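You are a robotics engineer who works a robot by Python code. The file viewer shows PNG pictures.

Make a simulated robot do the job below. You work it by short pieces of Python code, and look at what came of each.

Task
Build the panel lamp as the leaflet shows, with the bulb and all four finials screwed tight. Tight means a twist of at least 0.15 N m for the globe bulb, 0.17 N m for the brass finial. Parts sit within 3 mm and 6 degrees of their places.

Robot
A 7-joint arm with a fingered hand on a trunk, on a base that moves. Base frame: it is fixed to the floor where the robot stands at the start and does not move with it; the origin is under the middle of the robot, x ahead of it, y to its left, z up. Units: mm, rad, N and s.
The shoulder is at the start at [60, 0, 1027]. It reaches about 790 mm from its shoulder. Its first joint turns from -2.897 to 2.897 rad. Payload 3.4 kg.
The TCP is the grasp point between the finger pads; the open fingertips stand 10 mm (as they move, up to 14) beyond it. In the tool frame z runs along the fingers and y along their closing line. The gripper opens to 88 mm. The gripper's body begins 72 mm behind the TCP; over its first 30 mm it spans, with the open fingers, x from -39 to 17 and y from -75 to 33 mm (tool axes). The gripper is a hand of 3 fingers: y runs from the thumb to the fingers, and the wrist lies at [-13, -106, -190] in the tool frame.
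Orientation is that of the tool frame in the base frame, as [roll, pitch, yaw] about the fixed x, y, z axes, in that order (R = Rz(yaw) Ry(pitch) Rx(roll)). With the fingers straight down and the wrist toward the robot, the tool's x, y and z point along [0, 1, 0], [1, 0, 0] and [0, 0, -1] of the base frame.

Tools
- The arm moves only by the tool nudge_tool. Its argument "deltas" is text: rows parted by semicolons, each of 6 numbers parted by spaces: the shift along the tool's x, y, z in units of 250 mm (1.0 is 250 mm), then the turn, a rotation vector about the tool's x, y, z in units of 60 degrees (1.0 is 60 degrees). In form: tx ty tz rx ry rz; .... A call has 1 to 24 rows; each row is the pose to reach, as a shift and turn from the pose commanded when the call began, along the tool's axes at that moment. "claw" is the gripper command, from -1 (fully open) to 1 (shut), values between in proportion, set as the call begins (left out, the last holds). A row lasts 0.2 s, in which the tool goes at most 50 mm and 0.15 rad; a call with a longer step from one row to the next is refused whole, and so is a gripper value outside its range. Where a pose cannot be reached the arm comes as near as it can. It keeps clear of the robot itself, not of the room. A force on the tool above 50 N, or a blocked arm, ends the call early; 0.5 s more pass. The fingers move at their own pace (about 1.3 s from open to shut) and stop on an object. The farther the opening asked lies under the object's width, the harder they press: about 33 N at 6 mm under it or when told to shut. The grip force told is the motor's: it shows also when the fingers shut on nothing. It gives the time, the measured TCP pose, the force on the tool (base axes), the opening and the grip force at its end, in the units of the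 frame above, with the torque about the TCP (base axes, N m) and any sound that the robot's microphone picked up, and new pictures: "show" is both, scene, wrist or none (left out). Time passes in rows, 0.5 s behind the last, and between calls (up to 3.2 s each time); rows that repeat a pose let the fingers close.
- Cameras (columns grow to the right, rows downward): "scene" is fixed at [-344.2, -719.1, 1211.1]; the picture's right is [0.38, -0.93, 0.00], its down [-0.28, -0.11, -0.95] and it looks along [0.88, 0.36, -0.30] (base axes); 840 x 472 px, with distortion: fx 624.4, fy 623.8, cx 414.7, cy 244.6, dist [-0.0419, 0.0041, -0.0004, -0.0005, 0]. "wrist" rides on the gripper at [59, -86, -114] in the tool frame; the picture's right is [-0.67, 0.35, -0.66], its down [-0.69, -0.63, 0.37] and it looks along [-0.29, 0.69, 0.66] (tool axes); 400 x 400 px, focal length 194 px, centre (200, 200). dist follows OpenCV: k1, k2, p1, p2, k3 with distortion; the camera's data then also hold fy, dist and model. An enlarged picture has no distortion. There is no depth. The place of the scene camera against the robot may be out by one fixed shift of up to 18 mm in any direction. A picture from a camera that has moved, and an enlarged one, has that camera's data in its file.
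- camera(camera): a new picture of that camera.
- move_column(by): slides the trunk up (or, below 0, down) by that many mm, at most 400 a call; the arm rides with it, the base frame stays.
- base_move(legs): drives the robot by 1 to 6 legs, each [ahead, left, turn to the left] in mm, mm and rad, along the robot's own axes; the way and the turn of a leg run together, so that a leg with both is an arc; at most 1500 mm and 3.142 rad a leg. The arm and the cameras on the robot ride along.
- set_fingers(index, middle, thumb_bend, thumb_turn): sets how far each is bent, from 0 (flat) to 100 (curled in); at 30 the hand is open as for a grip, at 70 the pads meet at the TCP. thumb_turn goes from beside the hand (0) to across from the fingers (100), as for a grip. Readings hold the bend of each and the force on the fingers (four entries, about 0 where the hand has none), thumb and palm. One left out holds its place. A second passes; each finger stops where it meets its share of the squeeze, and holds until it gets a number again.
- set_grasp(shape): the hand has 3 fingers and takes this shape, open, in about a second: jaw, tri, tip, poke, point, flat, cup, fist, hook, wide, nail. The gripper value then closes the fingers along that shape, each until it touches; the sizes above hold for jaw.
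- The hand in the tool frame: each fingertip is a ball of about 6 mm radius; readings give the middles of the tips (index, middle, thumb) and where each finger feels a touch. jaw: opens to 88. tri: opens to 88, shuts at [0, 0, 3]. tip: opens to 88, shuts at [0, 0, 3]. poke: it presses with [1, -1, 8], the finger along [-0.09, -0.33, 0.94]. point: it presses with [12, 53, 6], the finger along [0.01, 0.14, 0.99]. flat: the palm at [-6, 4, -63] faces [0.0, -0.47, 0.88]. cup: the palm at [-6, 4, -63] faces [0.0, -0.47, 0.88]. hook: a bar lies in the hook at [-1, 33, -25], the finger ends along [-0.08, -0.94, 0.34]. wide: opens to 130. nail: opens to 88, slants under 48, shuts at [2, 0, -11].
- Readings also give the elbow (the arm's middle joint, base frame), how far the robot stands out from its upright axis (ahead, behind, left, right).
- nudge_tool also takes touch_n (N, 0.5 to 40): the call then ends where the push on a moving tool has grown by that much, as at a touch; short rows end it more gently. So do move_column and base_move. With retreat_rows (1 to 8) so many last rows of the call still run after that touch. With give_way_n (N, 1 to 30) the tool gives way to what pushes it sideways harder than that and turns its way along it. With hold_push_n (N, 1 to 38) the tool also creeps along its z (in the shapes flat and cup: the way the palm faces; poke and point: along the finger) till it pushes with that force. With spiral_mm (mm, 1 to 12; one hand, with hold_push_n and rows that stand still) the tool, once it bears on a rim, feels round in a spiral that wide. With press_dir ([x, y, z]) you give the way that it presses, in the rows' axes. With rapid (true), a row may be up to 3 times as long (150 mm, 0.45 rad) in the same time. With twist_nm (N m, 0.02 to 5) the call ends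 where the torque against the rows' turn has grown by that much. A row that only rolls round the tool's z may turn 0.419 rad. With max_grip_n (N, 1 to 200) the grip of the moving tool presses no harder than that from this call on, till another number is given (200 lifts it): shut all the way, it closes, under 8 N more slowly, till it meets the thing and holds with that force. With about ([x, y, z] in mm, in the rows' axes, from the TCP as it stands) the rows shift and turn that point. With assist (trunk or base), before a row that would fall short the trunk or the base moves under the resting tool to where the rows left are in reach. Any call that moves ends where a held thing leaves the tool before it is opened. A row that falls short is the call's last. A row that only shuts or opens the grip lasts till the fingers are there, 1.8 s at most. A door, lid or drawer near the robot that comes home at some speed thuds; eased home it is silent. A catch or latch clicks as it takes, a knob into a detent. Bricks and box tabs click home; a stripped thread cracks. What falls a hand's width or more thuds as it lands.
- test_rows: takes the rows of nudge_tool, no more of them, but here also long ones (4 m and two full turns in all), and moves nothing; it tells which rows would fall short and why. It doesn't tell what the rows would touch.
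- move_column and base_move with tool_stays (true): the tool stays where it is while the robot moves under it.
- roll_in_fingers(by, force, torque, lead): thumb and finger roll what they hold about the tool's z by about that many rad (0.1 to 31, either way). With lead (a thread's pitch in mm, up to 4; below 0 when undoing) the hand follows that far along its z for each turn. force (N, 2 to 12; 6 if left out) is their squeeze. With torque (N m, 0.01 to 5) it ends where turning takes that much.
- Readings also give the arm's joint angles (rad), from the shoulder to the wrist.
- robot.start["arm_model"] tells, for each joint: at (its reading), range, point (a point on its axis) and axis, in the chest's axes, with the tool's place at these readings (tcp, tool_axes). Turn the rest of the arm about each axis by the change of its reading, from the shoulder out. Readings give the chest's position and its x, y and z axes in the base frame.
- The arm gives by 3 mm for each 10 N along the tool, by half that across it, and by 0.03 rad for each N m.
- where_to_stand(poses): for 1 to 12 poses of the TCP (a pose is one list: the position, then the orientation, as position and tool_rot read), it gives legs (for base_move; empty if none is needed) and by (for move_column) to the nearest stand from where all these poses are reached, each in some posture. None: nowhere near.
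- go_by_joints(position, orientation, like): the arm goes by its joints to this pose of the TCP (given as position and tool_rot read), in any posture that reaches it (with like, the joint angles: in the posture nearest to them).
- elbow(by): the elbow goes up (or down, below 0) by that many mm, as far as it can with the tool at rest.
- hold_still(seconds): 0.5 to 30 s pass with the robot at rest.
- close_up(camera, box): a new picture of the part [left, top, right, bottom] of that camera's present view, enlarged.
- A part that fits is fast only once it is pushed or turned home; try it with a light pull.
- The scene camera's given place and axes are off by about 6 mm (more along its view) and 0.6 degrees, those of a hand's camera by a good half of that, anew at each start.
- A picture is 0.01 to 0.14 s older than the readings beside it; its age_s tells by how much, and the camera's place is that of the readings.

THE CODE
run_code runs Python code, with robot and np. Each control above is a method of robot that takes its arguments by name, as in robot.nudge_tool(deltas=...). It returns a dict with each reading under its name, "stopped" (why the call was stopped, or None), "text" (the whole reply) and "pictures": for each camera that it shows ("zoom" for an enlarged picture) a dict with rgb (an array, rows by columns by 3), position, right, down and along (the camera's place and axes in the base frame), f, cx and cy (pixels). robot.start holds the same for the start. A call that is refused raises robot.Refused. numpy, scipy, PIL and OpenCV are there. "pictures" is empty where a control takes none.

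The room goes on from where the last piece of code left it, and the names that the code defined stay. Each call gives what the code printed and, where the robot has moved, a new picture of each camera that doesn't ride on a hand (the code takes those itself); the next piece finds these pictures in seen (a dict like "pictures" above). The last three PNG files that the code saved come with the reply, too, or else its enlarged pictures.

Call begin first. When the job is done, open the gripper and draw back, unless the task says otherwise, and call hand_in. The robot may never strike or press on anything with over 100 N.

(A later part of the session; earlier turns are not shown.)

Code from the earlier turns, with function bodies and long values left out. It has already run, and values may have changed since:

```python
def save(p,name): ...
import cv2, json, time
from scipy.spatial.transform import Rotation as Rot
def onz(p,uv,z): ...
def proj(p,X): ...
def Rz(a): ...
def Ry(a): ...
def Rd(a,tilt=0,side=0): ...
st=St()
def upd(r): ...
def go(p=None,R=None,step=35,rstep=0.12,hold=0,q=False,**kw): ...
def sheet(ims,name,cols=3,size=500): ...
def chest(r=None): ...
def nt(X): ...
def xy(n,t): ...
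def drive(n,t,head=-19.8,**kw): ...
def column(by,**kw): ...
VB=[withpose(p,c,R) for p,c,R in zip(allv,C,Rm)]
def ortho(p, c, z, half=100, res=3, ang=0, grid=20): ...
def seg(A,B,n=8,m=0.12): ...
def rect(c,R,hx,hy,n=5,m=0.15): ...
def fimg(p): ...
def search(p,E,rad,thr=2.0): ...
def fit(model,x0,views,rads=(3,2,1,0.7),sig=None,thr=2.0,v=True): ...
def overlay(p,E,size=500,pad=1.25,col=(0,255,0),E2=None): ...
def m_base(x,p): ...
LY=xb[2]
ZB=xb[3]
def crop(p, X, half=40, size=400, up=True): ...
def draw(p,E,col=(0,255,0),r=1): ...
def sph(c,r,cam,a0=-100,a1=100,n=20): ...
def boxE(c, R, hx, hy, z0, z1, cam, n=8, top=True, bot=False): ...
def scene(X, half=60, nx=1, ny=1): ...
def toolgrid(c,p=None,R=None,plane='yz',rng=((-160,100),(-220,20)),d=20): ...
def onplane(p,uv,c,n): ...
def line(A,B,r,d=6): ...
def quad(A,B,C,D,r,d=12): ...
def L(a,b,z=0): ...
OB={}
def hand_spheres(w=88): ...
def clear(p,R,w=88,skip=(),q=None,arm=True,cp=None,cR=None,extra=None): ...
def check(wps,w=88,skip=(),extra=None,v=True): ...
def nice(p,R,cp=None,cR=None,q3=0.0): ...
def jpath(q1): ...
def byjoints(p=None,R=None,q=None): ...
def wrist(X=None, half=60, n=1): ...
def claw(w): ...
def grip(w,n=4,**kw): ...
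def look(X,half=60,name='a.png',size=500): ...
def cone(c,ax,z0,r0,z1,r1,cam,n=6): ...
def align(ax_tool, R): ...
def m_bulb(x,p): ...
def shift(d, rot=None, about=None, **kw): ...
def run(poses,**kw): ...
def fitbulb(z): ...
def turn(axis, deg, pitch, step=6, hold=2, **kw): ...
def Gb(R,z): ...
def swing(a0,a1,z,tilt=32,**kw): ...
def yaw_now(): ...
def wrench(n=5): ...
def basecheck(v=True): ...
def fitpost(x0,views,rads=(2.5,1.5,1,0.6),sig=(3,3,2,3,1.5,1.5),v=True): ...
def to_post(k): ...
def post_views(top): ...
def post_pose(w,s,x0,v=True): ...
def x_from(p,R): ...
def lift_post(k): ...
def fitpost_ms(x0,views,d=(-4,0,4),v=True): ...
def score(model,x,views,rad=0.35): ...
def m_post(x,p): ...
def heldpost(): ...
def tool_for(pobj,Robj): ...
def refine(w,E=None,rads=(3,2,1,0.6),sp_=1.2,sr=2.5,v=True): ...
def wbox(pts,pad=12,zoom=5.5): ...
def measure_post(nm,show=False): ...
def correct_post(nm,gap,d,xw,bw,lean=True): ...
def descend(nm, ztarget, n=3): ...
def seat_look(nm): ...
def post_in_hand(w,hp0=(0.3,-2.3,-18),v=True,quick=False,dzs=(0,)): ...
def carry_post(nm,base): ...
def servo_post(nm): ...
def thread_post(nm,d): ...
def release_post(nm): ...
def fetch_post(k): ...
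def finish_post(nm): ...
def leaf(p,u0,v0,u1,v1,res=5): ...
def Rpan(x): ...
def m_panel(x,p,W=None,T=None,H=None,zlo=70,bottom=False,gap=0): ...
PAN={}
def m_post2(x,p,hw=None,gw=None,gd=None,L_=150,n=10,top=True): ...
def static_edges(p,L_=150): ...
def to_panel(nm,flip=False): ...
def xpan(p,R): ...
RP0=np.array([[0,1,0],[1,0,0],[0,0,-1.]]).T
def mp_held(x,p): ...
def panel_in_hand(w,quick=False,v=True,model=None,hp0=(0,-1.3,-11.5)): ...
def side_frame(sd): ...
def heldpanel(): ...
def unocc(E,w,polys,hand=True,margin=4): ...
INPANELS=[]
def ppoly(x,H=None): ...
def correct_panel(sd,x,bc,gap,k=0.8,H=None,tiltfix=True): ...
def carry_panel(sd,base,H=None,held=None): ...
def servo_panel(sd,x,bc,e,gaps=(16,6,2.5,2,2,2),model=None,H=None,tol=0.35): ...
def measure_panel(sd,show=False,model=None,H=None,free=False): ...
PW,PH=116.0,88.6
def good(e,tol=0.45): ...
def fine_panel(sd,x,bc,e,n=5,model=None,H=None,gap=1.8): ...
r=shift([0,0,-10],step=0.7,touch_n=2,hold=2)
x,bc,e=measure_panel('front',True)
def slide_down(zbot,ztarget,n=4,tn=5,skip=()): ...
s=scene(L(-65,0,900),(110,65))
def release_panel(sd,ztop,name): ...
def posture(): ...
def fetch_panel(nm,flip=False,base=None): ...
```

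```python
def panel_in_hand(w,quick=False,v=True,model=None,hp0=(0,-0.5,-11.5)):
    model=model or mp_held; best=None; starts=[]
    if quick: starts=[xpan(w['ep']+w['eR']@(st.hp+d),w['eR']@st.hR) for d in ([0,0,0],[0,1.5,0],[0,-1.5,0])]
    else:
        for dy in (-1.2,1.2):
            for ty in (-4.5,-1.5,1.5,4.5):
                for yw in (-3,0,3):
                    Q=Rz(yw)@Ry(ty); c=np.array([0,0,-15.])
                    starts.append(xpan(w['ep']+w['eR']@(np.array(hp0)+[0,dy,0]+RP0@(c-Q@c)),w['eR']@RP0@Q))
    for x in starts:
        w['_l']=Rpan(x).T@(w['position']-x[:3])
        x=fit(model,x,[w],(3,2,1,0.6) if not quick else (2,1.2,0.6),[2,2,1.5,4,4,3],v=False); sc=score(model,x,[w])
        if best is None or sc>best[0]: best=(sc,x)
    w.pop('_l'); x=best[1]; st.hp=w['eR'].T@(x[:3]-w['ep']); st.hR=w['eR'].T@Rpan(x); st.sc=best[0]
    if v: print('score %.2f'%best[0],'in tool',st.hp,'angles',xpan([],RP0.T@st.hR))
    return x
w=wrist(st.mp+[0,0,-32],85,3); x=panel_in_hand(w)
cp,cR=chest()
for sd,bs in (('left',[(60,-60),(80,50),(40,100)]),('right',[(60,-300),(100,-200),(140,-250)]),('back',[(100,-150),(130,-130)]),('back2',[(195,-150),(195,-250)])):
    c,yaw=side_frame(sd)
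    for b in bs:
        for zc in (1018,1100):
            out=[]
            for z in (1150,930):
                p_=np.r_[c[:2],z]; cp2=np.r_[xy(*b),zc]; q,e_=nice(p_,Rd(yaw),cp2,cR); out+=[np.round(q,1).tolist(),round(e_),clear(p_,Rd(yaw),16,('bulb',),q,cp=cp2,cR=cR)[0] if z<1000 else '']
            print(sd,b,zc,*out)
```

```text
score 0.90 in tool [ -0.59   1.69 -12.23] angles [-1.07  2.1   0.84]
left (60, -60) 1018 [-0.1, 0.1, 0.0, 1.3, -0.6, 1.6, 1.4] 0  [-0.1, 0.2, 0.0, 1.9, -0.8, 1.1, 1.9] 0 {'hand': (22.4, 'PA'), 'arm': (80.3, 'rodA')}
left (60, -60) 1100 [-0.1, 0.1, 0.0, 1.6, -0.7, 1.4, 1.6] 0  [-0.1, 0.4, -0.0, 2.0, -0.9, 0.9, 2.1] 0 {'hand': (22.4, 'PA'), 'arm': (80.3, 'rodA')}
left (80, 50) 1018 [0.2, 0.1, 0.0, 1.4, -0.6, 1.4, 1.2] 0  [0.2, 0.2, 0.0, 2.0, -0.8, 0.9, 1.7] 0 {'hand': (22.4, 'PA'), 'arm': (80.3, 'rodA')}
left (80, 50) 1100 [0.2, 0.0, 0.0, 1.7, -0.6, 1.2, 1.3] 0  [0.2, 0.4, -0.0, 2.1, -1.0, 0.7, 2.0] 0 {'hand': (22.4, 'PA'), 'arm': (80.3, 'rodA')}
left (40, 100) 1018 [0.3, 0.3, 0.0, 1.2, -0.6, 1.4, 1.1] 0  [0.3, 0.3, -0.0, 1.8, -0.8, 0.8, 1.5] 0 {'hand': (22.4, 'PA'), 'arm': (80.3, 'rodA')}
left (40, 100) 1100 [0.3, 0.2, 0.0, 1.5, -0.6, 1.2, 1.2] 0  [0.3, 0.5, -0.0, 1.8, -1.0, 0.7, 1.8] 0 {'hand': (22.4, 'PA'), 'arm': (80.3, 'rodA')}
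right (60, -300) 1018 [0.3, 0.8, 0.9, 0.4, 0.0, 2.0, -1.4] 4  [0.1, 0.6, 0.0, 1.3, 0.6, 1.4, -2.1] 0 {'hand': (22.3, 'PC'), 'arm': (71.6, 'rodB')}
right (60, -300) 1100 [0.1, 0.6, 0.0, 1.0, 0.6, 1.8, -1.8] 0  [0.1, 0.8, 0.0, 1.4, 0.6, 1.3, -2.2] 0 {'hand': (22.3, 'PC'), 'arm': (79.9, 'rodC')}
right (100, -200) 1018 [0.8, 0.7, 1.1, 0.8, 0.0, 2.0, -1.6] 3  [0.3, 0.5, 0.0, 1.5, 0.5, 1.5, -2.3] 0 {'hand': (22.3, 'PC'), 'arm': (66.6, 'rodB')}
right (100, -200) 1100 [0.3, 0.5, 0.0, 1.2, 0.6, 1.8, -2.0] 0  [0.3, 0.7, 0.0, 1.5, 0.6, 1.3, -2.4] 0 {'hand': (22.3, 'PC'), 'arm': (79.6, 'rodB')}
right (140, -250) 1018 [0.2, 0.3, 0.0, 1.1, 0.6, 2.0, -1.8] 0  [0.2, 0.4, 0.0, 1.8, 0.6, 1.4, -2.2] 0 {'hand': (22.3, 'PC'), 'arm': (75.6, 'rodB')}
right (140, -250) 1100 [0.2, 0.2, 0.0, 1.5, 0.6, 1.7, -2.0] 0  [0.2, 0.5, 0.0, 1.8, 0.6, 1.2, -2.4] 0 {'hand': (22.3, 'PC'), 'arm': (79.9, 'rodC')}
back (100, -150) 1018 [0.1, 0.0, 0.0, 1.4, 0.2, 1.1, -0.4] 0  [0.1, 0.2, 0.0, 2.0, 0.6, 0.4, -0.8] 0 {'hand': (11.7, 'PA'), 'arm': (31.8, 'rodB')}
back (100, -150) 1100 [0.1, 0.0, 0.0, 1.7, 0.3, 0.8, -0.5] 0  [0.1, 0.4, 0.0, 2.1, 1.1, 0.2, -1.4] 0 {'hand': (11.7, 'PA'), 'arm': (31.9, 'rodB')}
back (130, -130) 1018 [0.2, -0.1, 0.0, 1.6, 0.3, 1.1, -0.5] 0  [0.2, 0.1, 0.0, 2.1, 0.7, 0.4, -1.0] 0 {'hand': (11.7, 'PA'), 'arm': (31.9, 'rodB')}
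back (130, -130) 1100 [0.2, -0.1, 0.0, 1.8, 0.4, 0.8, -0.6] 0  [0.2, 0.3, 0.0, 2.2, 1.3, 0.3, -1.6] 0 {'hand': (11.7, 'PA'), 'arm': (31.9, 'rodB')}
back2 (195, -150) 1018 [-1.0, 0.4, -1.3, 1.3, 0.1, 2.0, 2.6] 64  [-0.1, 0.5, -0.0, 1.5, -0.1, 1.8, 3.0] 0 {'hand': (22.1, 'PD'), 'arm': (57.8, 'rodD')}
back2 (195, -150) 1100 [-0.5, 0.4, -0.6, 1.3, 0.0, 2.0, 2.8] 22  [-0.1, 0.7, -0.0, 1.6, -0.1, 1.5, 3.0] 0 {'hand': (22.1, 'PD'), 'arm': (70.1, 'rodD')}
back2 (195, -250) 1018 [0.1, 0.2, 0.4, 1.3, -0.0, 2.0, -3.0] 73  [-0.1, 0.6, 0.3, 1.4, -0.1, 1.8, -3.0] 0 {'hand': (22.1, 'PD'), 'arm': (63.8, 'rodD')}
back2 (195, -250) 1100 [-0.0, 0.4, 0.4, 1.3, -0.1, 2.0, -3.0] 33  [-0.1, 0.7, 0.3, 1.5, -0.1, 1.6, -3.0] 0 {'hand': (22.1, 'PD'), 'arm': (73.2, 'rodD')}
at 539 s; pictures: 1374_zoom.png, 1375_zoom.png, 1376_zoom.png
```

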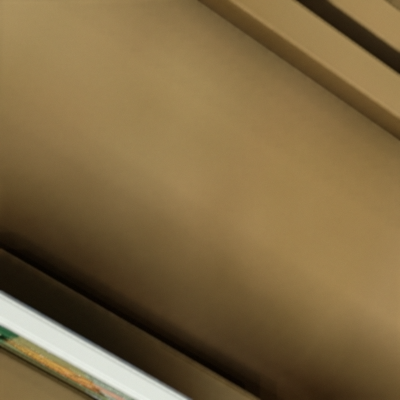

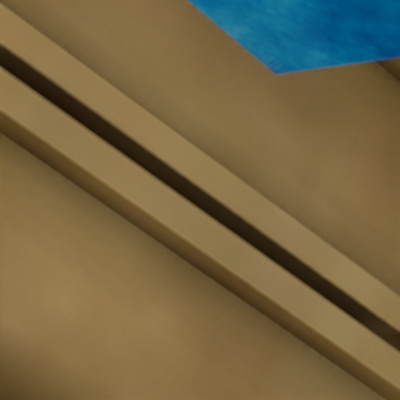

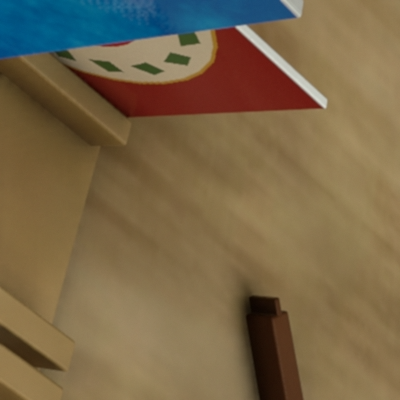

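```python
def enter_panel(sd,model=None,H=None,gaps=(16,6,2.5),depth=10):
    x,bc,e=measure_panel(sd,False,model,H)
    for gap in gaps:
        correct_panel(sd,x,bc,gap,0.9,tiltfix=gap>3); x,bc,e=measure_panel(sd,gap<3,model,H)
    for attempt in range(3):
        x,bc,e=fine_panel(sd,x,bc,e,6,model,H)
        r=shift([0,0,-depth],step=0.7,touch_n=2,hold=2); print(r.get('mean force'))
        x,bc,e=measure_panel(sd,True,model,H)
        if not r['stopped'] and max(e[0][2],e[1][2])<-4: return True,x,bc,e
        print('blocked; lifting again'); shift([0,0,2.5-min(e[0][2],e[1][2])],step=2,q=True); x,bc,e=measure_panel(sd,True,model,H)
    return False,x,bc,e
carry_panel('left',(50,30))
okk,x,bc,e=enter_panel('left')
```

```text
t 543.0 p [606.2, -5.6, 1178.4] yaw -19.1 z [-0.001, -0.001, -1.0] F [0.3, 0.3, -0.6] M [0.01, 0.01, 0.04] w 0.0 g 9.8 stop None
base [49.76 34.49] -19.64533886996613 1018.0 [56.1, 17.2, -0.339]
[ 464. -276. 1154.] {'hand': (98.0, 'rodD'), 'arm': (135.3, 'table'), 'held': (17.8, 'rodA')} ikerr 0.3 [ 0.19  0.17  0.13  1.29 -0.67  1.47  1.23]
t 547.7 p [464.4, -276.3, 1144.8] yaw -94.2 z [-0.021, -0.038, -0.999] F [0.1, 0.6, -0.8] M [-0.02, -0.02, -0.01] w 0.0 g 10.0 stop None
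sc 0.84 med 0.11 0.07 normal [-1.4   0.74] along 1.61 gap [23.58 21.14] tilt -0.10 joint-wrist [-0.14 -0.14 -0.27]
sc 0.80 med 0.13 0.08 normal [-0.49 -0.32] along -0.67 gap [16.89 15.4 ] tilt -0.02 joint-wrist [ 0.06 -0.08 -0.03]
sc 0.82 med 0.10 0.07 normal [0.42 0.5 ] along 0.89 gap [5.83 5.74] tilt 0.32 joint-wrist [-0.04 -0.12 -0.23]
sc 0.82 med 0.09 0.09 normal [0.43 0.38] along -1.16 gap [2.04 3.03] tilt 0.03 joint-wrist [0.06 0.03 0.01]
sc 0.82 med 0.10 0.08 normal [0.12 0.23] along -0.09 gap [1.17 1.03] tilt 0.27 joint-wrist [-0.    0.25  0.22]
t 554.2 p [464.7, -277.2, 1113.7] yaw -95.1 z [-0.044, -0.031, -0.999] F [0.1, -0.4, 0.1] M [0.01, 0.0, 0.0] w 0.0 g 9.9 stop None
[-0.33, 0.22, -0.57]
sc 0.81 med 0.09 0.09 normal [0.38 0.49] along 0.36 gap [-8.95 -9.02] tilt 0.61 joint-wrist [0.   0.23 0.26]
at 554 s; pictures: scene, a.png
```

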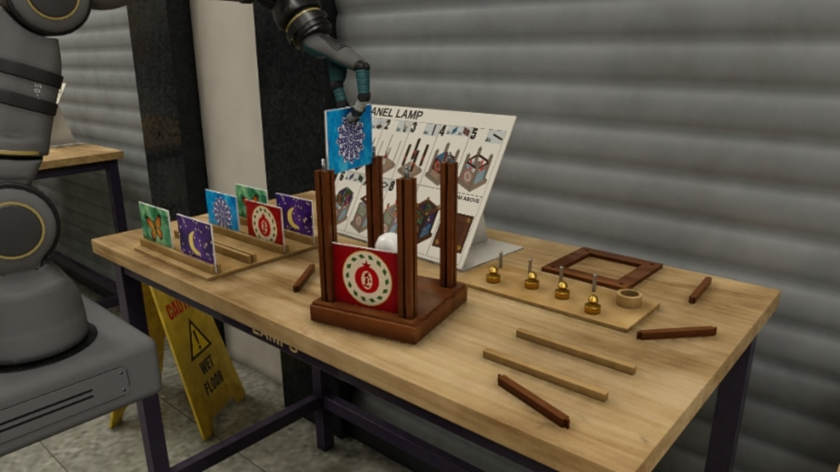

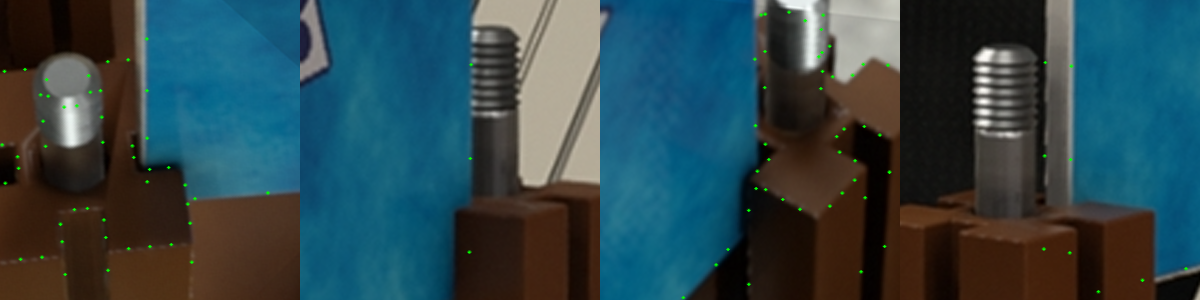

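```python
def face(p,x,back=False,res=3,H=None):
    R=Rpan(x); H=H or PH; v,u=np.mgrid[0:int(H*res),0:int(PW*res)]; sg=-1 if back else 1
    P=x[:3]-sg*1.5*R[:,0]+R[:,1]*(sg*(PW/2-u/res))[...,None]-R[:,2]*(v/res)[...,None]; uv=(proj(p,P)-0.5).astype(np.float32)
    return cv2.remap(p['rgb'],uv[...,0],uv[...,1],cv2.INTER_CUBIC)
if slide_down(bc[2],ZB):
    release_panel('left',941.6,'in_left_low')
    go(L(0,60,1100),Rd(LY-135,5),q=True) if check([(L(0,60,1100),Rd(LY-135,5))],17) else None
    c,yaw=side_frame('front'); xf=np.r_[c[:2],941.6,yaw,0,0]
    w=wrist(L(-65,0,900),110,2); s=scene(L(-65,0,900),(110,65))
    sheet([face(s,xf),face(w,xf,True),crop(w,L(-65,0,900),90,348)['rgb'][:266]],'a.png',3,348)
```

```text
[ 465. -276.  927.] {'hand': (9.8, 'bulb'), 'arm': (87.5, 'rodA')} ikerr 0.0 [ 0.14  0.3   0.07  1.85 -0.85  0.97  1.73]
   z 1067.9 [0.0, 0.16, -0.62] [0.0, 0.0, -0.04]
   z 1022.7 [0.14, -0.22, -0.14] [-0.02, 0.02, -0.04]
   z 979.8 [0.07, -0.19, -0.67] [-0.01, 0.0, -0.01]
   z 934.4 [0.08, 0.46, -0.37] [0.01, 0.01, -0.03]
t 566.7 p [465.3, -277.8, 930.5] yaw -95.1 z [-0.044, -0.031, -0.999] F [0.5, 1.0, 2.0] M [0.01, -0.01, 0.0] w 0.0 g 10.2 stop stopped in row 8: the force on the tool changed by as much as was asked; the commanded pose now lies on the row's line, as far along as the tool got
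[-0.38, 0.85, 2.22] bottom z 853.4
t 569.3 p [465.2, -277.6, 930.0] yaw -95.1 z [-0.044, -0.031, -0.999] F [-0.4, -0.3, -0.1] M [0.01, -0.02, -0.03] w 16.4 g 0.0 stop None
   ff [0.0, 0.1, 0.0, 0.1, 0.1, 0.0] tips [[7.0, 14.2, 2.5], [-6.6, 13.7, 2.5], [0.2, -14.5, 3.1]] bend [63.0, 62.0, 63.0, 100.0]
[ 463. -282. 1100.] {'hand': (51.6, 'rodA'), 'arm': (135.3, 'table')} ikerr 0.0 [ 0.12  0.49 -0.02  0.97 -0.53  1.87  1.86]
at 574 s; pictures: scene, a.png
```

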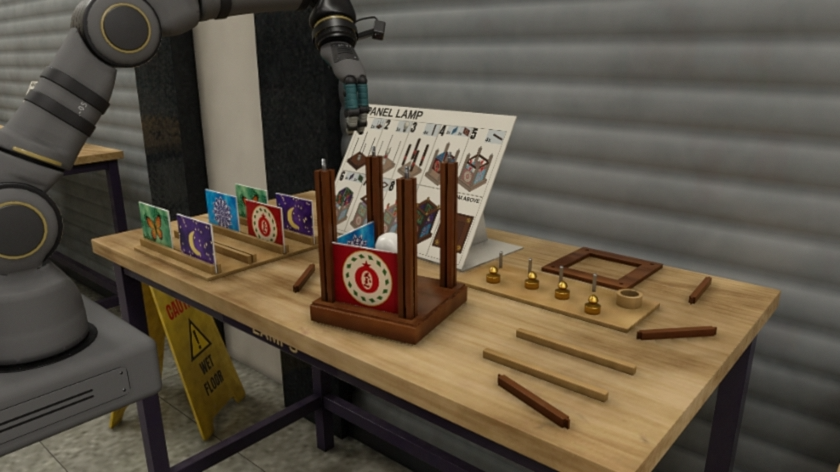

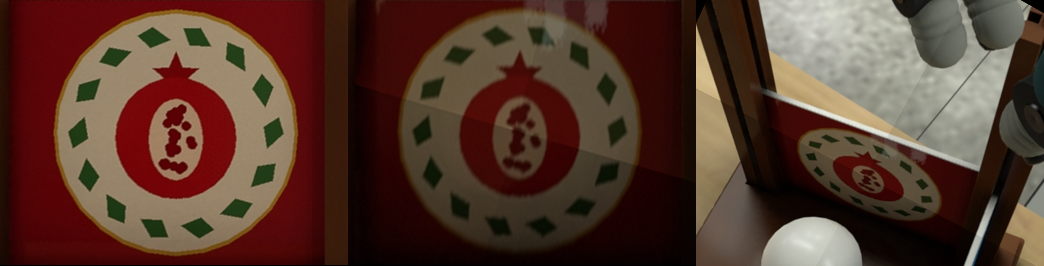

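```python
go(L(0,60,1135),Rd(LY-60),q=True)
fetch_panel('red2')
if st.sc>0.7:
    carry_panel('back',(80,-150))
    okk,x,bc,e=enter_panel('back')
```

```text
t 580.2 p [517.5, -211.1, 1130.0] yaw -18.6 z [0.004, -0.002, -1.0] F [0.2, 0.0, -0.1] M [0.01, 0.0, 0.0] w 16.4 g 0.0 stop None
base [ 78.2 122. ] -19.650735295983942 1018.1 [118.1, 87.3, -0.343]
[ 640.   15. 1130.] {'hand': (88.7, 'rodD'), 'arm': (135.4, 'table')} ikerr 0.3 [-0.02  0.08  0.26  1.46 -0.21  0.98  0.31]
[640.  15. 906.] {'hand': (29.2, 'purple2'), 'arm': (132.7, 'purple1')} ikerr 0.0 [-0.13  0.26  0.14  1.98 -0.59  0.32  0.75]
t 585.6 p [642.2, 14.9, 905.8] yaw -18.6 z [0.004, -0.002, -1.0] F [0.5, -0.1, 0.6] M [0.0, 0.02, 0.0] w 24.7 g 0.0 stop None
seen in tool [  0.09  -1.83 -12.8 ] med 0.06
t 588.1 p [642.5, 14.7, 905.7] yaw -18.6 z [0.004, -0.002, -1.0] F [0.2, 0.1, 1.2] M [0.02, -0.01, 0.03] w 0.0 g 10.0 stop None
   ff [3.3, 6.8, 0.1, 0.0, 10.0, 0.1] tips [[6.4, 5.9, 2.9], [-6.5, 5.2, 3.2], [0.6, -4.8, 1.3]] bend [70.0, 70.0, 70.0, 100.0]
t 592.3 p [641.4, 15.3, 1015.6] yaw -18.6 z [0.004, -0.002, -1.0] F [-0.3, 0.0, -0.2] M [0.01, 0.0, 0.01] w 0.0 g 10.1 stop None
score 0.81 in tool [  0.09   1.61 -12.74] angles [-5.39  4.42  1.04]
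[-0.052, 0.106, 0.22, 1.798, -0.295, 0.623, 0.433]
t 596.2 p [548.7, -243.7, 1177.8] yaw -18.6 z [0.004, -0.002, -1.0] F [0.0, 0.4, -1.2] M [0.01, -0.04, 0.04] w 0.0 g 9.7 stop None
base [  79.55 -153.64] -19.560165354028136 1018.1 [24.7, -173.6, -0.343]
[ 521. -348. 1153.] {'hand': (94.4, 'rodD'), 'arm': (135.4, 'table'), 'held': (17.7, 'rodD')} ikerr 0.0 [ 0.23  0.07  0.1   1.41  0.33  1.   -0.56]
t 598.9 p [522.0, -349.1, 1142.3] yaw 0.1 z [0.076, -0.025, -0.997] F [-1.1, -1.7, -0.3] M [0.01, -0.01, 0.03] w 0.0 g 9.6 stop None
sc 0.83 med 0.08 0.07 normal [-0.94 -0.04] along -0.40 gap [21.7 19.8] tilt 1.36 joint-wrist [ 0.37 -0.06 -0.4 ]
score 0.57 in tool [  0.27   2.68 -11.77] angles [-4.22  4.93 -0.34]
sc 0.57 med 0.08 0.06 normal [-4.26  0.08] along -1.24 gap [16.02 17.29] tilt 0.98 joint-wrist [-0.65 -0.98  0.39]
sc 0.83 med 0.07 0.07 normal [-0.18  1.31] along -0.53 gap [6.06 6.44] tilt 0.29 joint-wrist [ 0.27 -0.08 -0.29]
sc 0.83 med 0.08 0.06 normal [ 0.27 -0.42] along 0.04 gap [2.18 2.33] tilt -0.14 joint-wrist [ 0.19 -0.06 -0.27]
t 604.0 p [520.6, -347.5, 1119.5] yaw -3.0 z [0.113, -0.036, -0.993] F [-1.1, -0.9, 1.0] M [0.0, 0.02, 0.02] w 0.0 g 10.3 stop stopped in row 12: the force on the tool changed by as much as was asked; the commanded pose now lies on the row's line, as far along as the tool got
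None
sc 0.84 med 0.07 0.09 normal [1.07 0.85] along 3.15 gap [ 0.71 -4.79] tilt -0.95 joint-wrist [-0.3   0.17  0.26]
blocked; lifting again
sc 0.84 med 0.07 0.07 normal [3.15 0.66] along 1.94 gap [5.87 2.86] tilt -0.97 joint-wrist [ 0.21 -0.05 -0.24]
sc 0.83 med 0.08 0.07 normal [ 1.12 -0.16] along 1.85 gap [2.16 0.65] tilt -0.63 joint-wrist [ 0.17 -0.06 -0.17]
sc 0.83 med 0.07 0.07 normal [0.38 0.08] along 0.63 gap [2.42 1.74] tilt -0.81 joint-wrist [ 0.23 -0.07 -0.26]
t 609.8 p [518.7, -347.2, 1113.1] yaw -1.8 z [0.111, -0.056, -0.992] F [-0.9, -0.6, -0.3] M [0.01, 0.0, 0.01] w 0.0 g 9.8 stop None
[0.11, -0.23, -0.33]
sc 0.80 med 0.07 0.07 normal [ 0.07 -0.36] along 0.59 gap [-7.78 -8.23] tilt -1.17 joint-wrist [ 0.25 -0.04 -0.32]
at 610 s; pictures: scene, a.png
```

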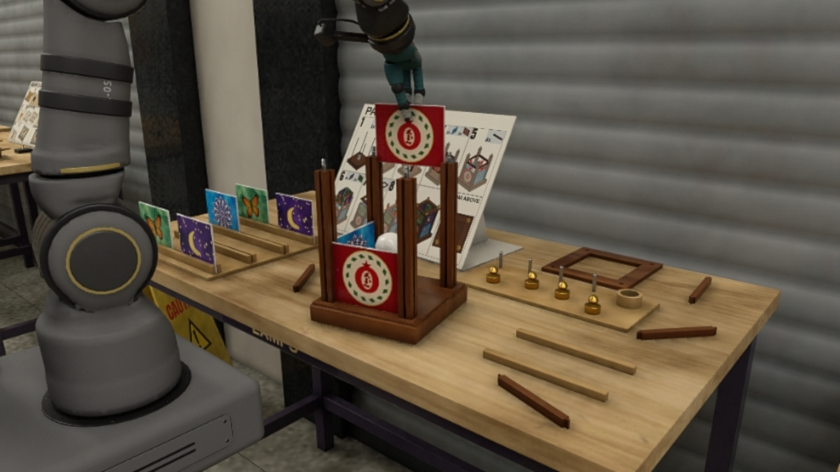

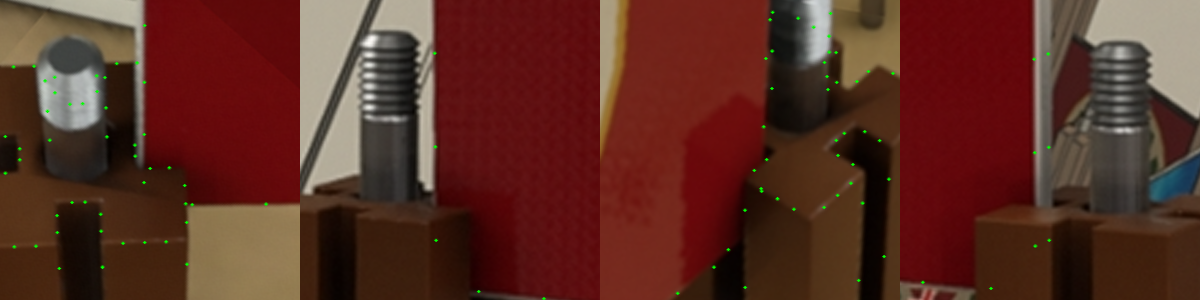

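```python
shift([0,0,0],Rz(x[3])@Ry(-x[4])@Rz(-x[3]),bc,q=True)
for k in (0,0.5,1):
    R=Rot.from_rotvec(k*Rot.from_matrix(Rd(LY)@st.R.T).as_rotvec()).as_matrix()@st.R
    print(k,[clear(np.r_[st.p[:2],z],R,8,('bulb',))[0] for z in (990,960,930)])
```

```text
0 [{'hand': (22.7, 'rodA'), 'arm': (72.5, 'rodB')}, {'hand': (5.1, 'rodA'), 'arm': (46.6, 'rodB')}, {'hand': (-5.6, 'PA'), 'arm': (23.8, 'rodB')}]
0.5 [{'hand': (31.8, 'rodA'), 'arm': (77.2, 'rodB')}, {'hand': (13.5, 'rodA'), 'arm': (51.1, 'rodB')}, {'hand': (1.8, 'PA'), 'arm': (27.7, 'rodB')}]
1 [{'hand': (32.7, 'PC'), 'arm': (82.0, 'rodB')}, {'hand': (22.3, 'rodA'), 'arm': (55.7, 'rodB')}, {'hand': (10.2, 'PA'), 'arm': (31.9, 'rodB')}]
at 610 s; pictures: scene
```

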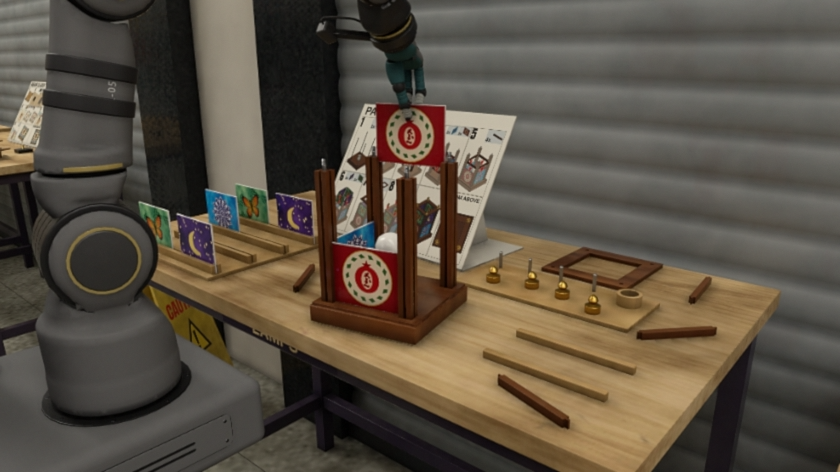

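```python
z0=st.mp[2]; zb=bc[2]
for k in range(2):
    r=shift([0,0,-45],step=6,touch_n=5,hold=3,q=True); print(r['position'],r.get('mean force'))
pin=st.p+st.R@[0,0.5,3]
Rn=Rd(LY+1,2); r=go(pin-Rn@[0,0.5,3],Rn,rstep=0.02,touch_n=4,hold=3); print(r.get('mean force'),r['finger forces'])
ok_=slide_down(zb+st.mp[2]-z0,ZB,3)
s=scene(L(0,0,960),(150,110),1,2); save(crop(s,L(0,0,980),120,500),'a.png')
```

```text
[521.2, -346.7, 1067.5] [0.09, 0.22, 0.01]
[520.4, -347.4, 1024.1] [-0.02, 0.03, -0.34]
t 617.9 p [520.4, -347.5, 1023.7] yaw -4.6 z [-0.036, 0.005, -0.999] F [0.0, -0.6, -0.4] M [0.0, -0.03, 0.05] w 0.0 g 9.4 stop None
[0.07, -0.52, -0.38] [3.6, 6.6, 0.0, 0.0, 10.1, 0.0]
[ 521. -347.  928.] {'hand': (8.3, 'bulb'), 'arm': (34.5, 'rodB')} ikerr 0.3 [ 0.21  0.25  0.13  1.9   0.41  0.45 -0.68]
   z 992.7 [0.28, -0.34, -0.26] [0.0, -0.04, 0.03]
   z 963.7 [0.01, 0.19, -0.39] [0.03, -0.02, 0.02]
   z 932.8 [0.52, -0.54, 0.23] [-0.02, -0.03, 0.04]
t 625.9 p [521.5, -346.9, 929.8] yaw -4.6 z [-0.036, 0.005, -0.999] F [0.5, -1.4, 1.2] M [-0.01, 0.0, 0.04] w 0.0 g 9.2 stop stopped in row 7: the force on the tool changed by as much as was asked; the commanded pose now lies on the row's line, as far along as the tool got
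[0.19, -1.1, 1.02] bottom z 853.1
at 626 s; pictures: scene, a.png
```

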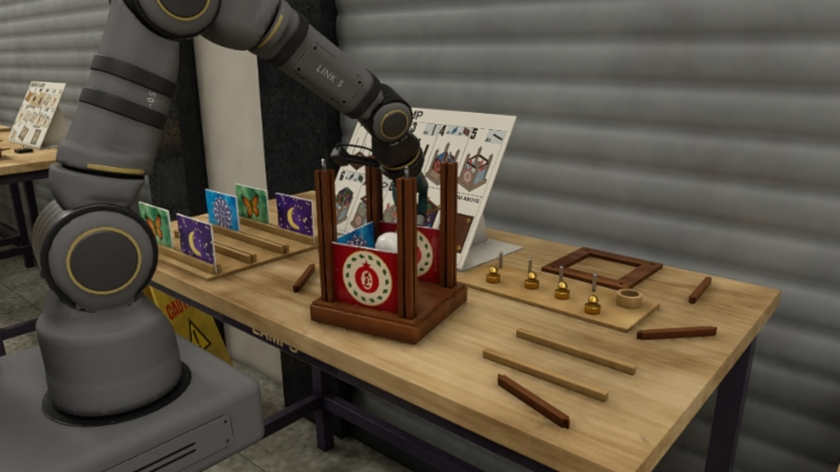

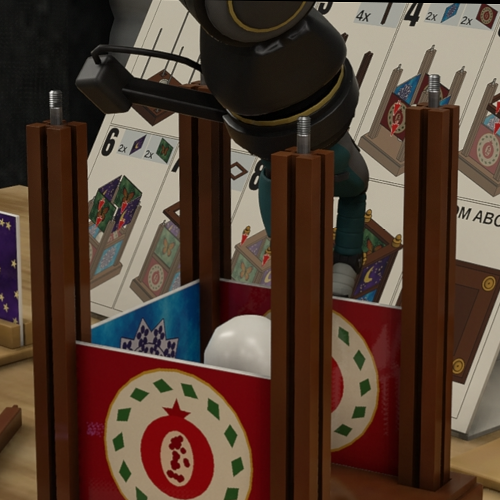

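```python
release_panel('back',941.6,'in_back_low')
fetch_panel('blue2')
if st.sc>0.7:
    go(np.r_[st.p[:2],1180],step=25,q=True); column(1100-chest()[0][2],tool_stays=True)
    carry_panel('right',(100,-240))
    okk,x,bc,e=enter_panel('right')
```

```text
t 628.4 p [521.5, -346.5, 929.5] yaw -4.6 z [-0.036, 0.005, -0.999] F [-0.4, -0.1, 0.0] M [0.0, 0.03, 0.0] w 16.3 g 0.2 stop None
   ff [0.0, 0.1, 0.0, 0.1, 0.0, 0.0] tips [[8.3, 14.1, 4.1], [-8.2, 14.9, 4.6], [0.3, -15.7, 1.6]] bend [62.0, 62.0, 62.0, 100.0]
t 634.9 p [641.8, 4.9, 1129.6] yaw -18.7 z [-0.0, 0.001, -1.0] F [0.8, 0.5, 0.0] M [0.02, 0.0, -0.01] w 16.3 g 0.1 stop None
base [ 73.69 220.71] -19.56016232486226 1018.2 [142.1, 184.1, -0.345]
[ 688.  157. 1130.] {'hand': (205.9, 'purple2'), 'arm': (135.5, 'table')} ikerr 0.3 [-0.18  0.16  0.24  1.37 -0.31  1.03  0.47]
[688. 157. 906.] {'hand': (29.3, 'green2'), 'arm': (132.7, 'green1')} ikerr 0.0 [-0.29  0.32  0.11  1.9  -0.69  0.4   0.94]
t 640.0 p [688.5, 156.5, 906.3] yaw -18.7 z [0.0, 0.003, -1.0] F [-0.5, -0.3, 0.8] M [0.02, -0.02, 0.01] w 25.6 g 0.0 stop None
seen in tool [  1.31   0.16 -11.77] med 0.04
t 643.1 p [688.6, 156.6, 906.4] yaw -18.7 z [-0.0, 0.001, -1.0] F [0.1, -0.6, 0.8] M [0.0, -0.02, -0.05] w 0.0 g 10.0 stop None
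   ff [6.8, 3.2, 0.1, 0.0, 9.8, 0.0] tips [[7.2, 2.4, 4.2], [-7.9, 2.9, 1.9], [0.1, -8.1, 2.3]] bend [69.0, 71.0, 68.0, 100.0]
t 647.3 p [689.8, 157.1, 1017.7] yaw -18.6 z [0.001, 0.001, -1.0] F [0.5, 0.6, -0.3] M [0.0, 0.0, 0.01] w 0.0 g 10.4 stop None
score 0.81 in tool [  0.28  -2.05 -11.75] angles [5.08 1.56 1.04]
[-0.209, 0.176, 0.197, 1.705, -0.408, 0.691, 0.618]
t 651.0 p [689.7, 156.8, 1180.4] yaw -18.6 z [0.0, 0.003, -1.0] F [-1.0, -0.1, -1.1] M [-0.01, 0.02, 0.0] w 0.0 g 9.8 stop None
t 654.0 p [562.2, -274.5, 1178.3] yaw -18.7 z [-0.0, 0.001, -1.0] F [0.3, 0.5, -0.3] M [-0.02, -0.02, 0.0] w 0.0 g 10.2 stop None
base [ 100.1  -229.03] -19.645333280894512 1098.9 [16.2, -248.8, -0.344]
[ 452. -404. 1154.] {'hand': (97.6, 'rodC'), 'arm': (216.2, 'table'), 'held': (17.8, 'rodC')} ikerr 0.0 [ 0.36  0.39  0.16  1.26  0.58  1.73 -1.91]
t 658.8 p [450.6, -405.9, 1145.1] yaw 79.2 z [0.021, 0.026, -0.999] F [1.0, -0.6, -0.2] M [-0.03, -0.01, 0.01] w 0.0 g 9.7 stop None
score 0.83 in tool [  1.98  -1.29 -12.52] angles [-2.94  3.8  -0.99]
sc 0.83 med 0.10 0.09 normal [  3.63 -12.94] along -0.61 gap [21.14 24.2 ] tilt 2.35 joint-wrist [ 0.7   0.58 -1.08]
sc 0.83 med 0.11 0.07 normal [-0.76 -0.07] along -0.32 gap [15.38 16.32] tilt 0.63 joint-wrist [ 0.03  0.53 -0.74]
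sc 0.83 med 0.11 0.07 normal [-0.28  0.57] along -0.37 gap [5.71 6.04] tilt 0.16 joint-wrist [ 0.09  0.45 -0.66]
sc 0.79 med 0.13 0.07 normal [ 0.07 -0.07] along 0.69 gap [1.96 2.34] tilt 0.23 joint-wrist [ 0.05  0.62 -0.8 ]
t 664.4 p [452.1, -404.8, 1115.4] yaw 86.1 z [-0.009, 0.078, -0.997] F [-0.2, 0.4, -1.0] M [-0.04, 0.0, 0.01] w 0.0 g 10.0 stop None
[0.15, 0.11, -0.08]
sc 0.82 med 0.11 0.08 normal [0.1 0.2] along -0.49 gap [-7.13 -6.72] tilt 0.46 joint-wrist [ 0.01  0.73 -0.91]
at 664 s; pictures: scene, a.png
```

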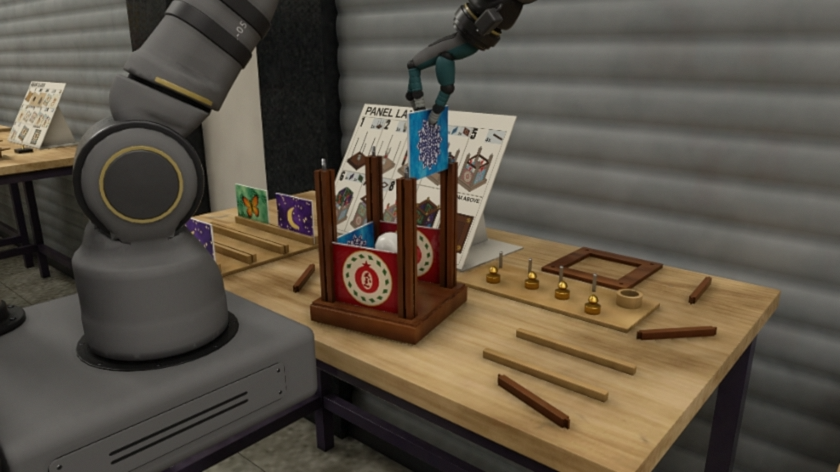

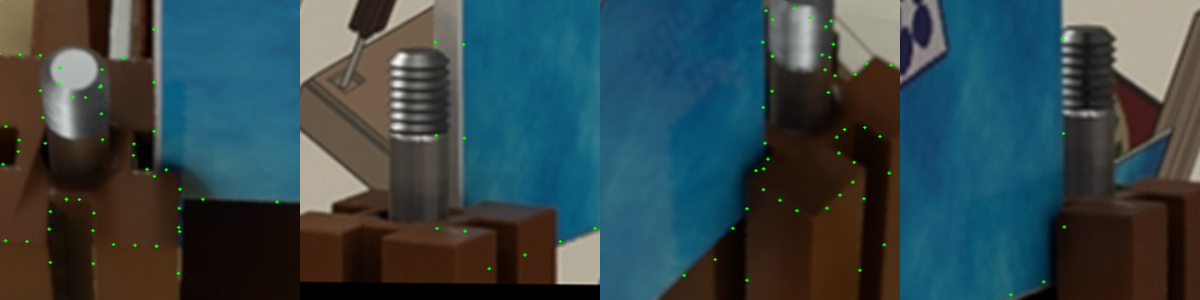

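```python
if slide_down(bc[2],ZB):
    release_panel('right',941.6,'in_right_low')
RC={'r1':(543,36),'r2':(460,-475),'r3':(735,-533),'r4':(920,-505)}
ims=[ortho(VB[k],xy(*RC[nm]),831,80,2.5,-19.8,20) for nm,k in (('r1',6),('r2',9),('r3',8),('r4',13))]
sheet(ims,'a.png',4,400)
cs=[crop(scene([*xy(*RC[nm]),827],(90,50)),[*xy(*RC[nm]),827],70,500)['rgb'][110:390] for nm in ('r2','r3')]
sheet(cs,'b.png',2,500)
```

```text
[ 452. -403.  927.] {'hand': (6.1, 'bulb'), 'arm': (81.0, 'rodC')} ikerr 0.3 [ 0.36  0.71  0.16  1.53  0.53  1.33 -2.3 ]
   z 1069.6 [-0.53, 0.17, -0.59] [0.0, -0.01, -0.03]
   z 1023.0 [0.17, 0.31, -0.29] [0.0, 0.0, -0.07]
   z 978.3 [0.33, 0.05, -0.29] [-0.01, -0.01, -0.01]
   z 932.2 [-0.41, 0.38, -0.4] [-0.02, 0.0, -0.03]
t 676.4 p [451.2, -404.0, 931.0] yaw 86.1 z [-0.009, 0.078, -0.997] F [-0.7, 0.1, -0.1] M [-0.02, 0.0, 0.0] w 0.0 g 10.4 stop stopped in row 5: the force on the tool changed by as much as was asked; the commanded pose now lies on the row's line, as far along as the tool got
[-0.11, 0.15, 0.18] bottom z 854.2
t 678.8 p [451.3, -404.1, 931.1] yaw 86.1 z [-0.009, 0.078, -0.997] F [-0.3, 0.6, 0.5] M [-0.03, 0.0, 0.03] w 16.8 g 0.1 stop None
   ff [0.1, 0.0, 0.0, 0.1, 0.1, 0.1] tips [[8.2, 14.0, 3.5], [-6.9, 15.9, 4.3], [0.3, -15.0, 3.2]] bend [62.0, 62.0, 62.0, 100.0]
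at 682 s; pictures: scene, a.png, b.png
```

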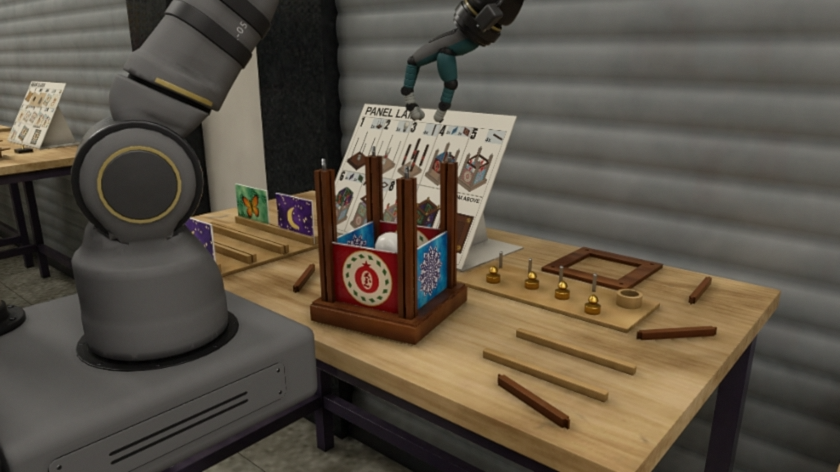

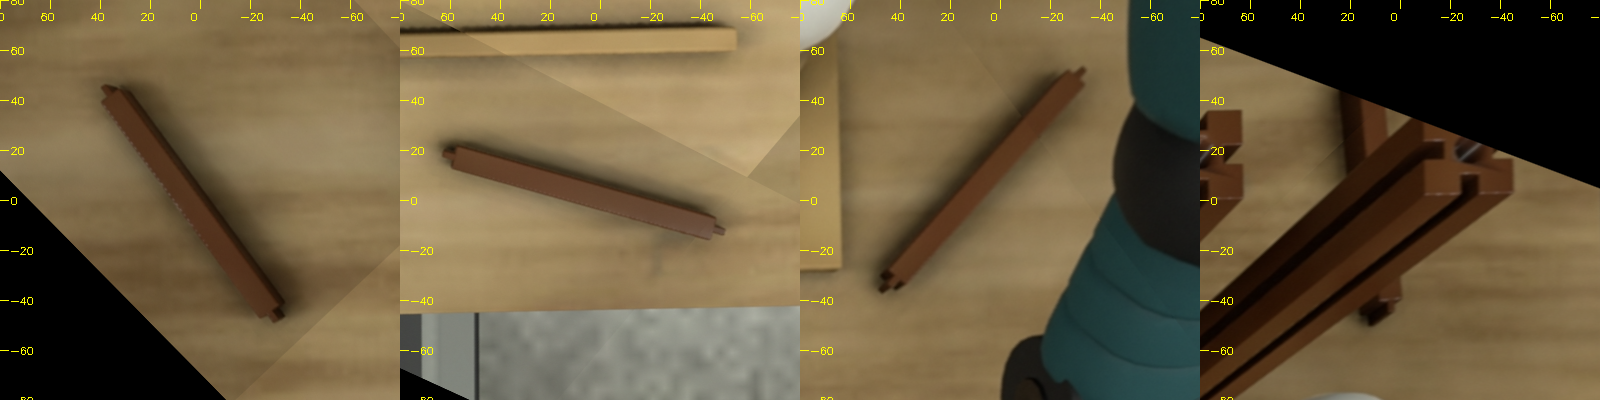

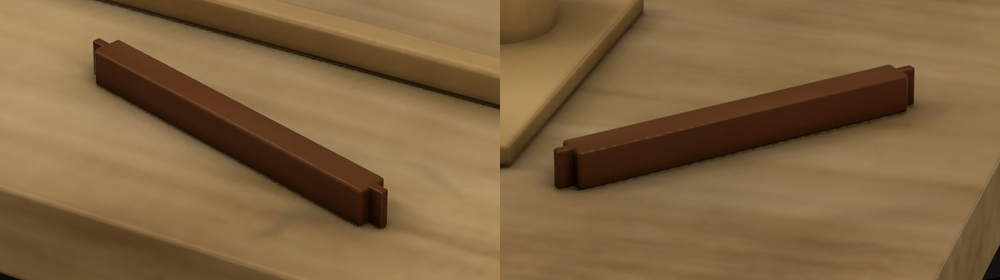

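```python
RB,RW,RH,RT=108.5,8.0,12.0,116.6
def m_rail(x,p,BL=None,BW=None,H=None,TL=None,gap=0,T=2.9):
    BL=BL or RB; BW=BW or RW; H=H or RH; TL=TL or RT
    R=Rpan(x); c=np.array(x[:3]); l=p['_l'] if '_l' in p else R.T@(p['position']-c); sx=1 if l[0]>0 else -1
    P=lambda a,b,z: c+R@[a,b,z]; E=[]
    for b in (1,-1):
        for a in (1,-1):
            E.append(seg(P(a*BW/2,b*BL/2,0),P(a*BW/2,b*gap,0),7,0.05))
        if abs(l[0])>20:
            E.append(seg(P(sx*BW/2,b*BL/2,-H),P(sx*BW/2,b*gap,-H),7,0.05))
        facing=l[1]*b>TL/2
        for a in (1,-1):
            E.append(seg(P(a*T/2,b*BL/2,0),P(a*T/2,b*TL/2,0),2,0.35))
        E.append(seg(P(T/2,b*TL/2,0),P(-T/2,b*TL/2,0),2,0.35))
        if abs(l[0])>20:
            E.append(seg(P(sx*BW/2,b*BL/2,0),P(sx*BW/2,b*BL/2,-H),3,0.2))
            if facing or abs(l[1])<1.2*abs(l[0]):
                a=-sx if facing else sx
                E.append(seg(P(a*T/2,b*TL/2,0),P(a*T/2,b*TL/2,-H),4,0.15))
    return np.vstack(E)
def guess(nm,e1,e2):
    a=np.array(RC[nm])+e1; b=np.array(RC[nm])+e2; A=xy(*a); B=xy(*b); d=A-B
    return np.r_[(A+B)/2,832,np.degrees(np.arctan2(d[1],d[0]))-90,0,0]
RG={'r1':guess('r1',(46,38),(-47,-32)),'r2':guess('r2',(19,63),(-12,-50)),'r3':guess('r3',(-35,47),(53,-34))}
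RAIL={}
for nm,ks in (('r1',(0,4,6,10,11,12,13)),('r2',(6,8,9,10)),('r3',(2,3,8,10,13,14))):
    vs=[VB[k] for k in ks]+[scene(RG[nm][:3],(85,48))]
    for p in vs: p['_l']=Rpan(RG[nm]).T@(p['position']-RG[nm][:3])
    x=fit(lambda x,p:m_rail(np.r_[x[:4],0,0],p,*x[4:]),[*RG[nm][:4],RB,RW,RH,RT],vs,(3,2,1.2,0.7,0.5),[3,3,2,3,1,1,1,1]); RAIL[nm]=np.r_[x[:4],0,0]
    if nm=='r2': o2=overlay(vs[-1],m_rail(RAIL[nm],vs[-1],*x[4:]),600,1.1)
    for p in vs: p.pop('_l')
s=scene([*xy(925,-505),827],(70,40)); save(s,'b.png'); save({'rgb':o2[150:450]},'a.png')
```

```text
fit [ 522.9  -146.12  832.33  -73.43  107.65    9.55   10.85  116.13] sd [0.09 0.06 0.14 0.06 0.43 0.1  0.24 0.21] n 499 med 0.12
fit [ 276.9  -597.11  832.67  -35.47  108.73    9.22   11.91  116.2 ] sd [0.11 0.13 0.12 0.07 0.49 0.11 0.26 0.36] n 305 med 0.13
fit [ 521.12 -747.99  831.97   28.31  108.31    9.05   10.91  116.64] sd [0.09 0.16 0.13 0.07 0.63 0.1  0.21 0.32] n 421 med 0.13
at 682 s; pictures: b.png, a.png
```

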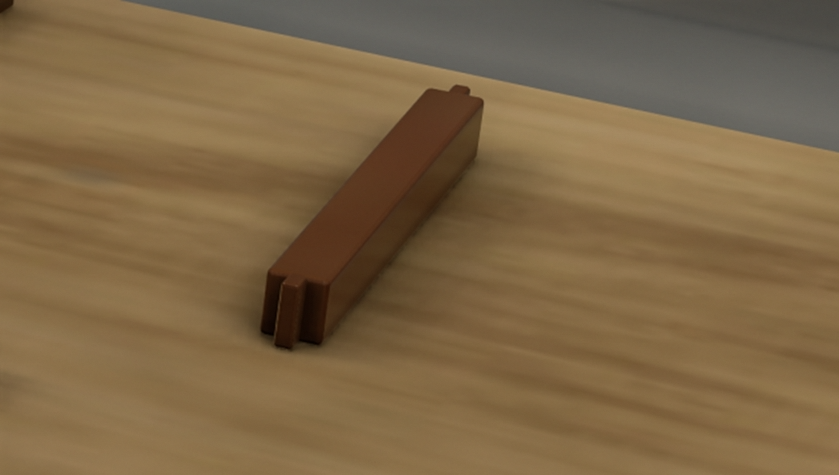

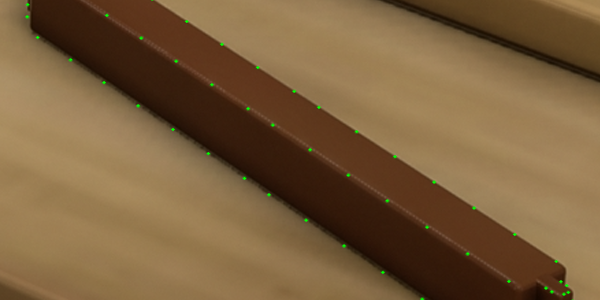

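```python
RB,RW,RH,RT=108.6,9.3,11.9,116.3
A=onz(s,(291,281),832.6); B=onz(s,(461,87),832.6); d=A-B; print(A,B,np.linalg.norm(d))
g=np.r_[(A+B)/2,np.degrees(np.arctan2(d[1],d[0]))-90,0,0]; g[3]=(g[3]+90)%180-90
vs=[VB[k] for k in (2,10)]+[s]
for p in vs: p['_l']=Rpan(g).T@(p['position']-g[:3])
x=fit(lambda x,p:m_rail(np.r_[x[:2],832.6,x[2],0,0],p),[*g[:2],g[3]],vs,(3,2,1.2,0.7,0.5)); RAIL['r4']=np.r_[x[:2],832.6,x[2],0,0]; print(nt(x))
for p in vs: p.pop('_l')
def to_rail(nm,yaw,base,zc=1018):
    x=RAIL[nm]; Rg=Rd(yaw); G=np.r_[x[:2],832.3]-Rg@[0,-0.5,0]
    go(np.r_[st.p[:2],1130],Rd(np.clip(yaw,-60,40)),q=True,step=25)
    if abs(chest()[0][2]-zc)>20: column(zc-chest()[0][2],tool_stays=True)
    drive(*base)
    assert check([(np.r_[G[:2],1110],Rg),(G+[0,0,3],Rg)],30)
    go(np.r_[G[:2],1110],Rg,claw=claw(28),q=True); go(G+[0,0,30],Rg,q=True); go(G+[0,0,4],Rg,step=5,touch_n=3)
    w=wrist(G,75,2); w['_l']=Rpan(x).T@(w['position']-x[:3])
    xw=fit(lambda y,p:m_rail(np.r_[y[:4],0,0],p,gap=12),x[:4],[w],(2.5,1.5,1,0.6),[1.5,1.5,.7,1],v=False); t=w['eR'].T@(xw[:3]-w['ep']); print('seen in tool',t,'yaw',xw[3],'med %.2f'%fit.med)
    save({'rgb':overlay(w,m_rail(np.r_[xw,0,0],w,gap=12),450,1.15)},'a.png'); print(st.last['joint angles'])
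    return t
t=to_rail('r1',RAIL['r1'][3],(50,60))
```

```text
[ 654.8  -767.42  832.6 ] [ 765.33 -796.81  832.6 ] 114.3666705177046
fit [ 708.7  -781.95   75.04] sd [0.3  0.11 0.12] n 178 med 0.17
[ 931.67 -495.66]
t 688.7 p [450.6, -404.6, 1130.8] yaw -59.9 z [0.005, 0.002, -1.0] F [0.2, -0.1, -0.2] M [-0.03, 0.0, 0.01] w 16.7 g 0.0 stop None
t 691.0 p [501.3, -116.5, 1128.9] yaw -59.9 z [0.005, 0.002, -1.0] F [-0.6, 0.0, 0.1] M [0.01, 0.0, -0.01] w 16.7 g 0.1 stop None
base [49.24 58.65] -19.725115939522425 1018.6 [65.7, 38.8, -0.344]
[ 523. -147. 1110.] {'hand': (108.8, 'rodD'), 'arm': (135.9, 'table')} ikerr 0.0 [ 0.66  0.1   0.88  1.54 -0.69  1.3   1.26]
[ 523. -147.  835.] {'hand': (3.8, 'table'), 'arm': (71.5, 'purple1')} ikerr 0.0 [ 0.44  0.52  0.68  2.02 -1.35  0.89  2.08]
t 695.6 p [522.9, -147.2, 836.7] yaw -73.4 z [-0.001, 0.002, -1.0] F [-0.8, -0.4, 0.0] M [-0.01, 0.03, -0.01] w 25.9 g 0.1 stop None
seen in tool [ 0.62 -0.98  4.5 ] yaw -74.0016105601439 med 0.12
[0.424, 0.511, 0.651, 2.023, -1.333, 0.878, 2.068]
at 696 s; pictures: scene, a.png
```

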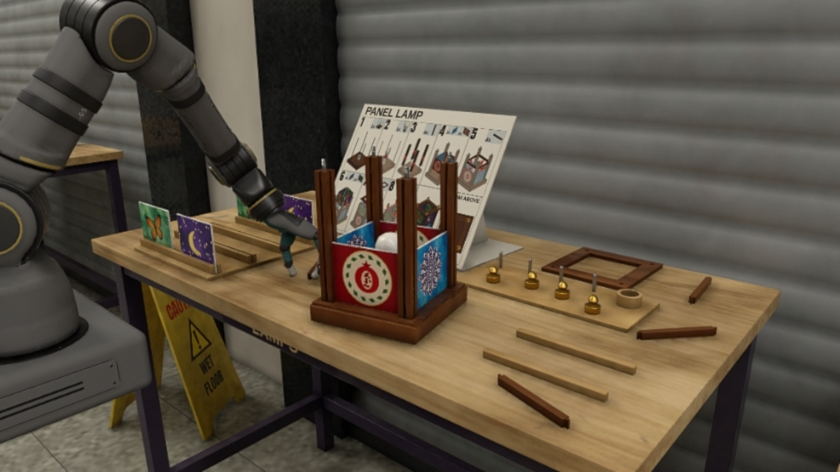

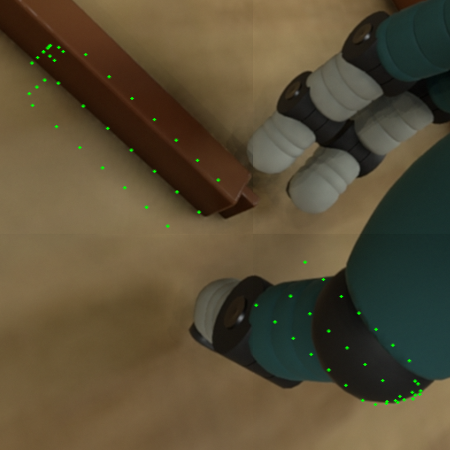

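```python
s=scene(RAIL['r1'][:3],(110,62)); w=wrist(None,n=2)
x=RAIL['r1']
sheet([draw(s,m_rail(x,s)),draw(w,m_rail(x,w))],'a.png',2,640)
print(st.last['text'])
```

```text
clock: 695.6
position: [522.9, -147.2, 836.7]
tool_rot: [-3.139, 0.0, 0.289]
force: [-0.8, -0.4, 0.0]
moment: [-0.01, 0.03, -0.01]
grip_width: 25.9
gripper_force: 0.1
shape: tri
bend: [58.0, 57.0, 58.0, 100.0]
finger forces: [0.0, 0.0, 0.0, 0.0, 0.0, 0.0]
fingertips: [[7.9, 19.3, 2.8], [-7.0, 19.7, 4.3], [0.1, -20.6, 3.5]]
joint angles: [0.424, 0.511, 0.651, 2.023, -1.333, 0.878, 2.068]
elbow: [247.2, -72.6, 1235.3]
joints allow a turn about the tool's z of: [2.443, -0.873]
trunk travel left (down, up): [-492.0, 98.0]
robot x, y, heading: [65.7, 38.6, -0.344]
stands out: [530.0, 273.0, 266.0, 276.0]
chest position: [67.5, 39.1, 1019.8]
chest axes: [[0.9413, -0.3375, 0.0001], [0.3375, 0.9413, -0.0005], [0.0001, 0.0005, 1.0]]
at 696 s; pictures: a.png
```

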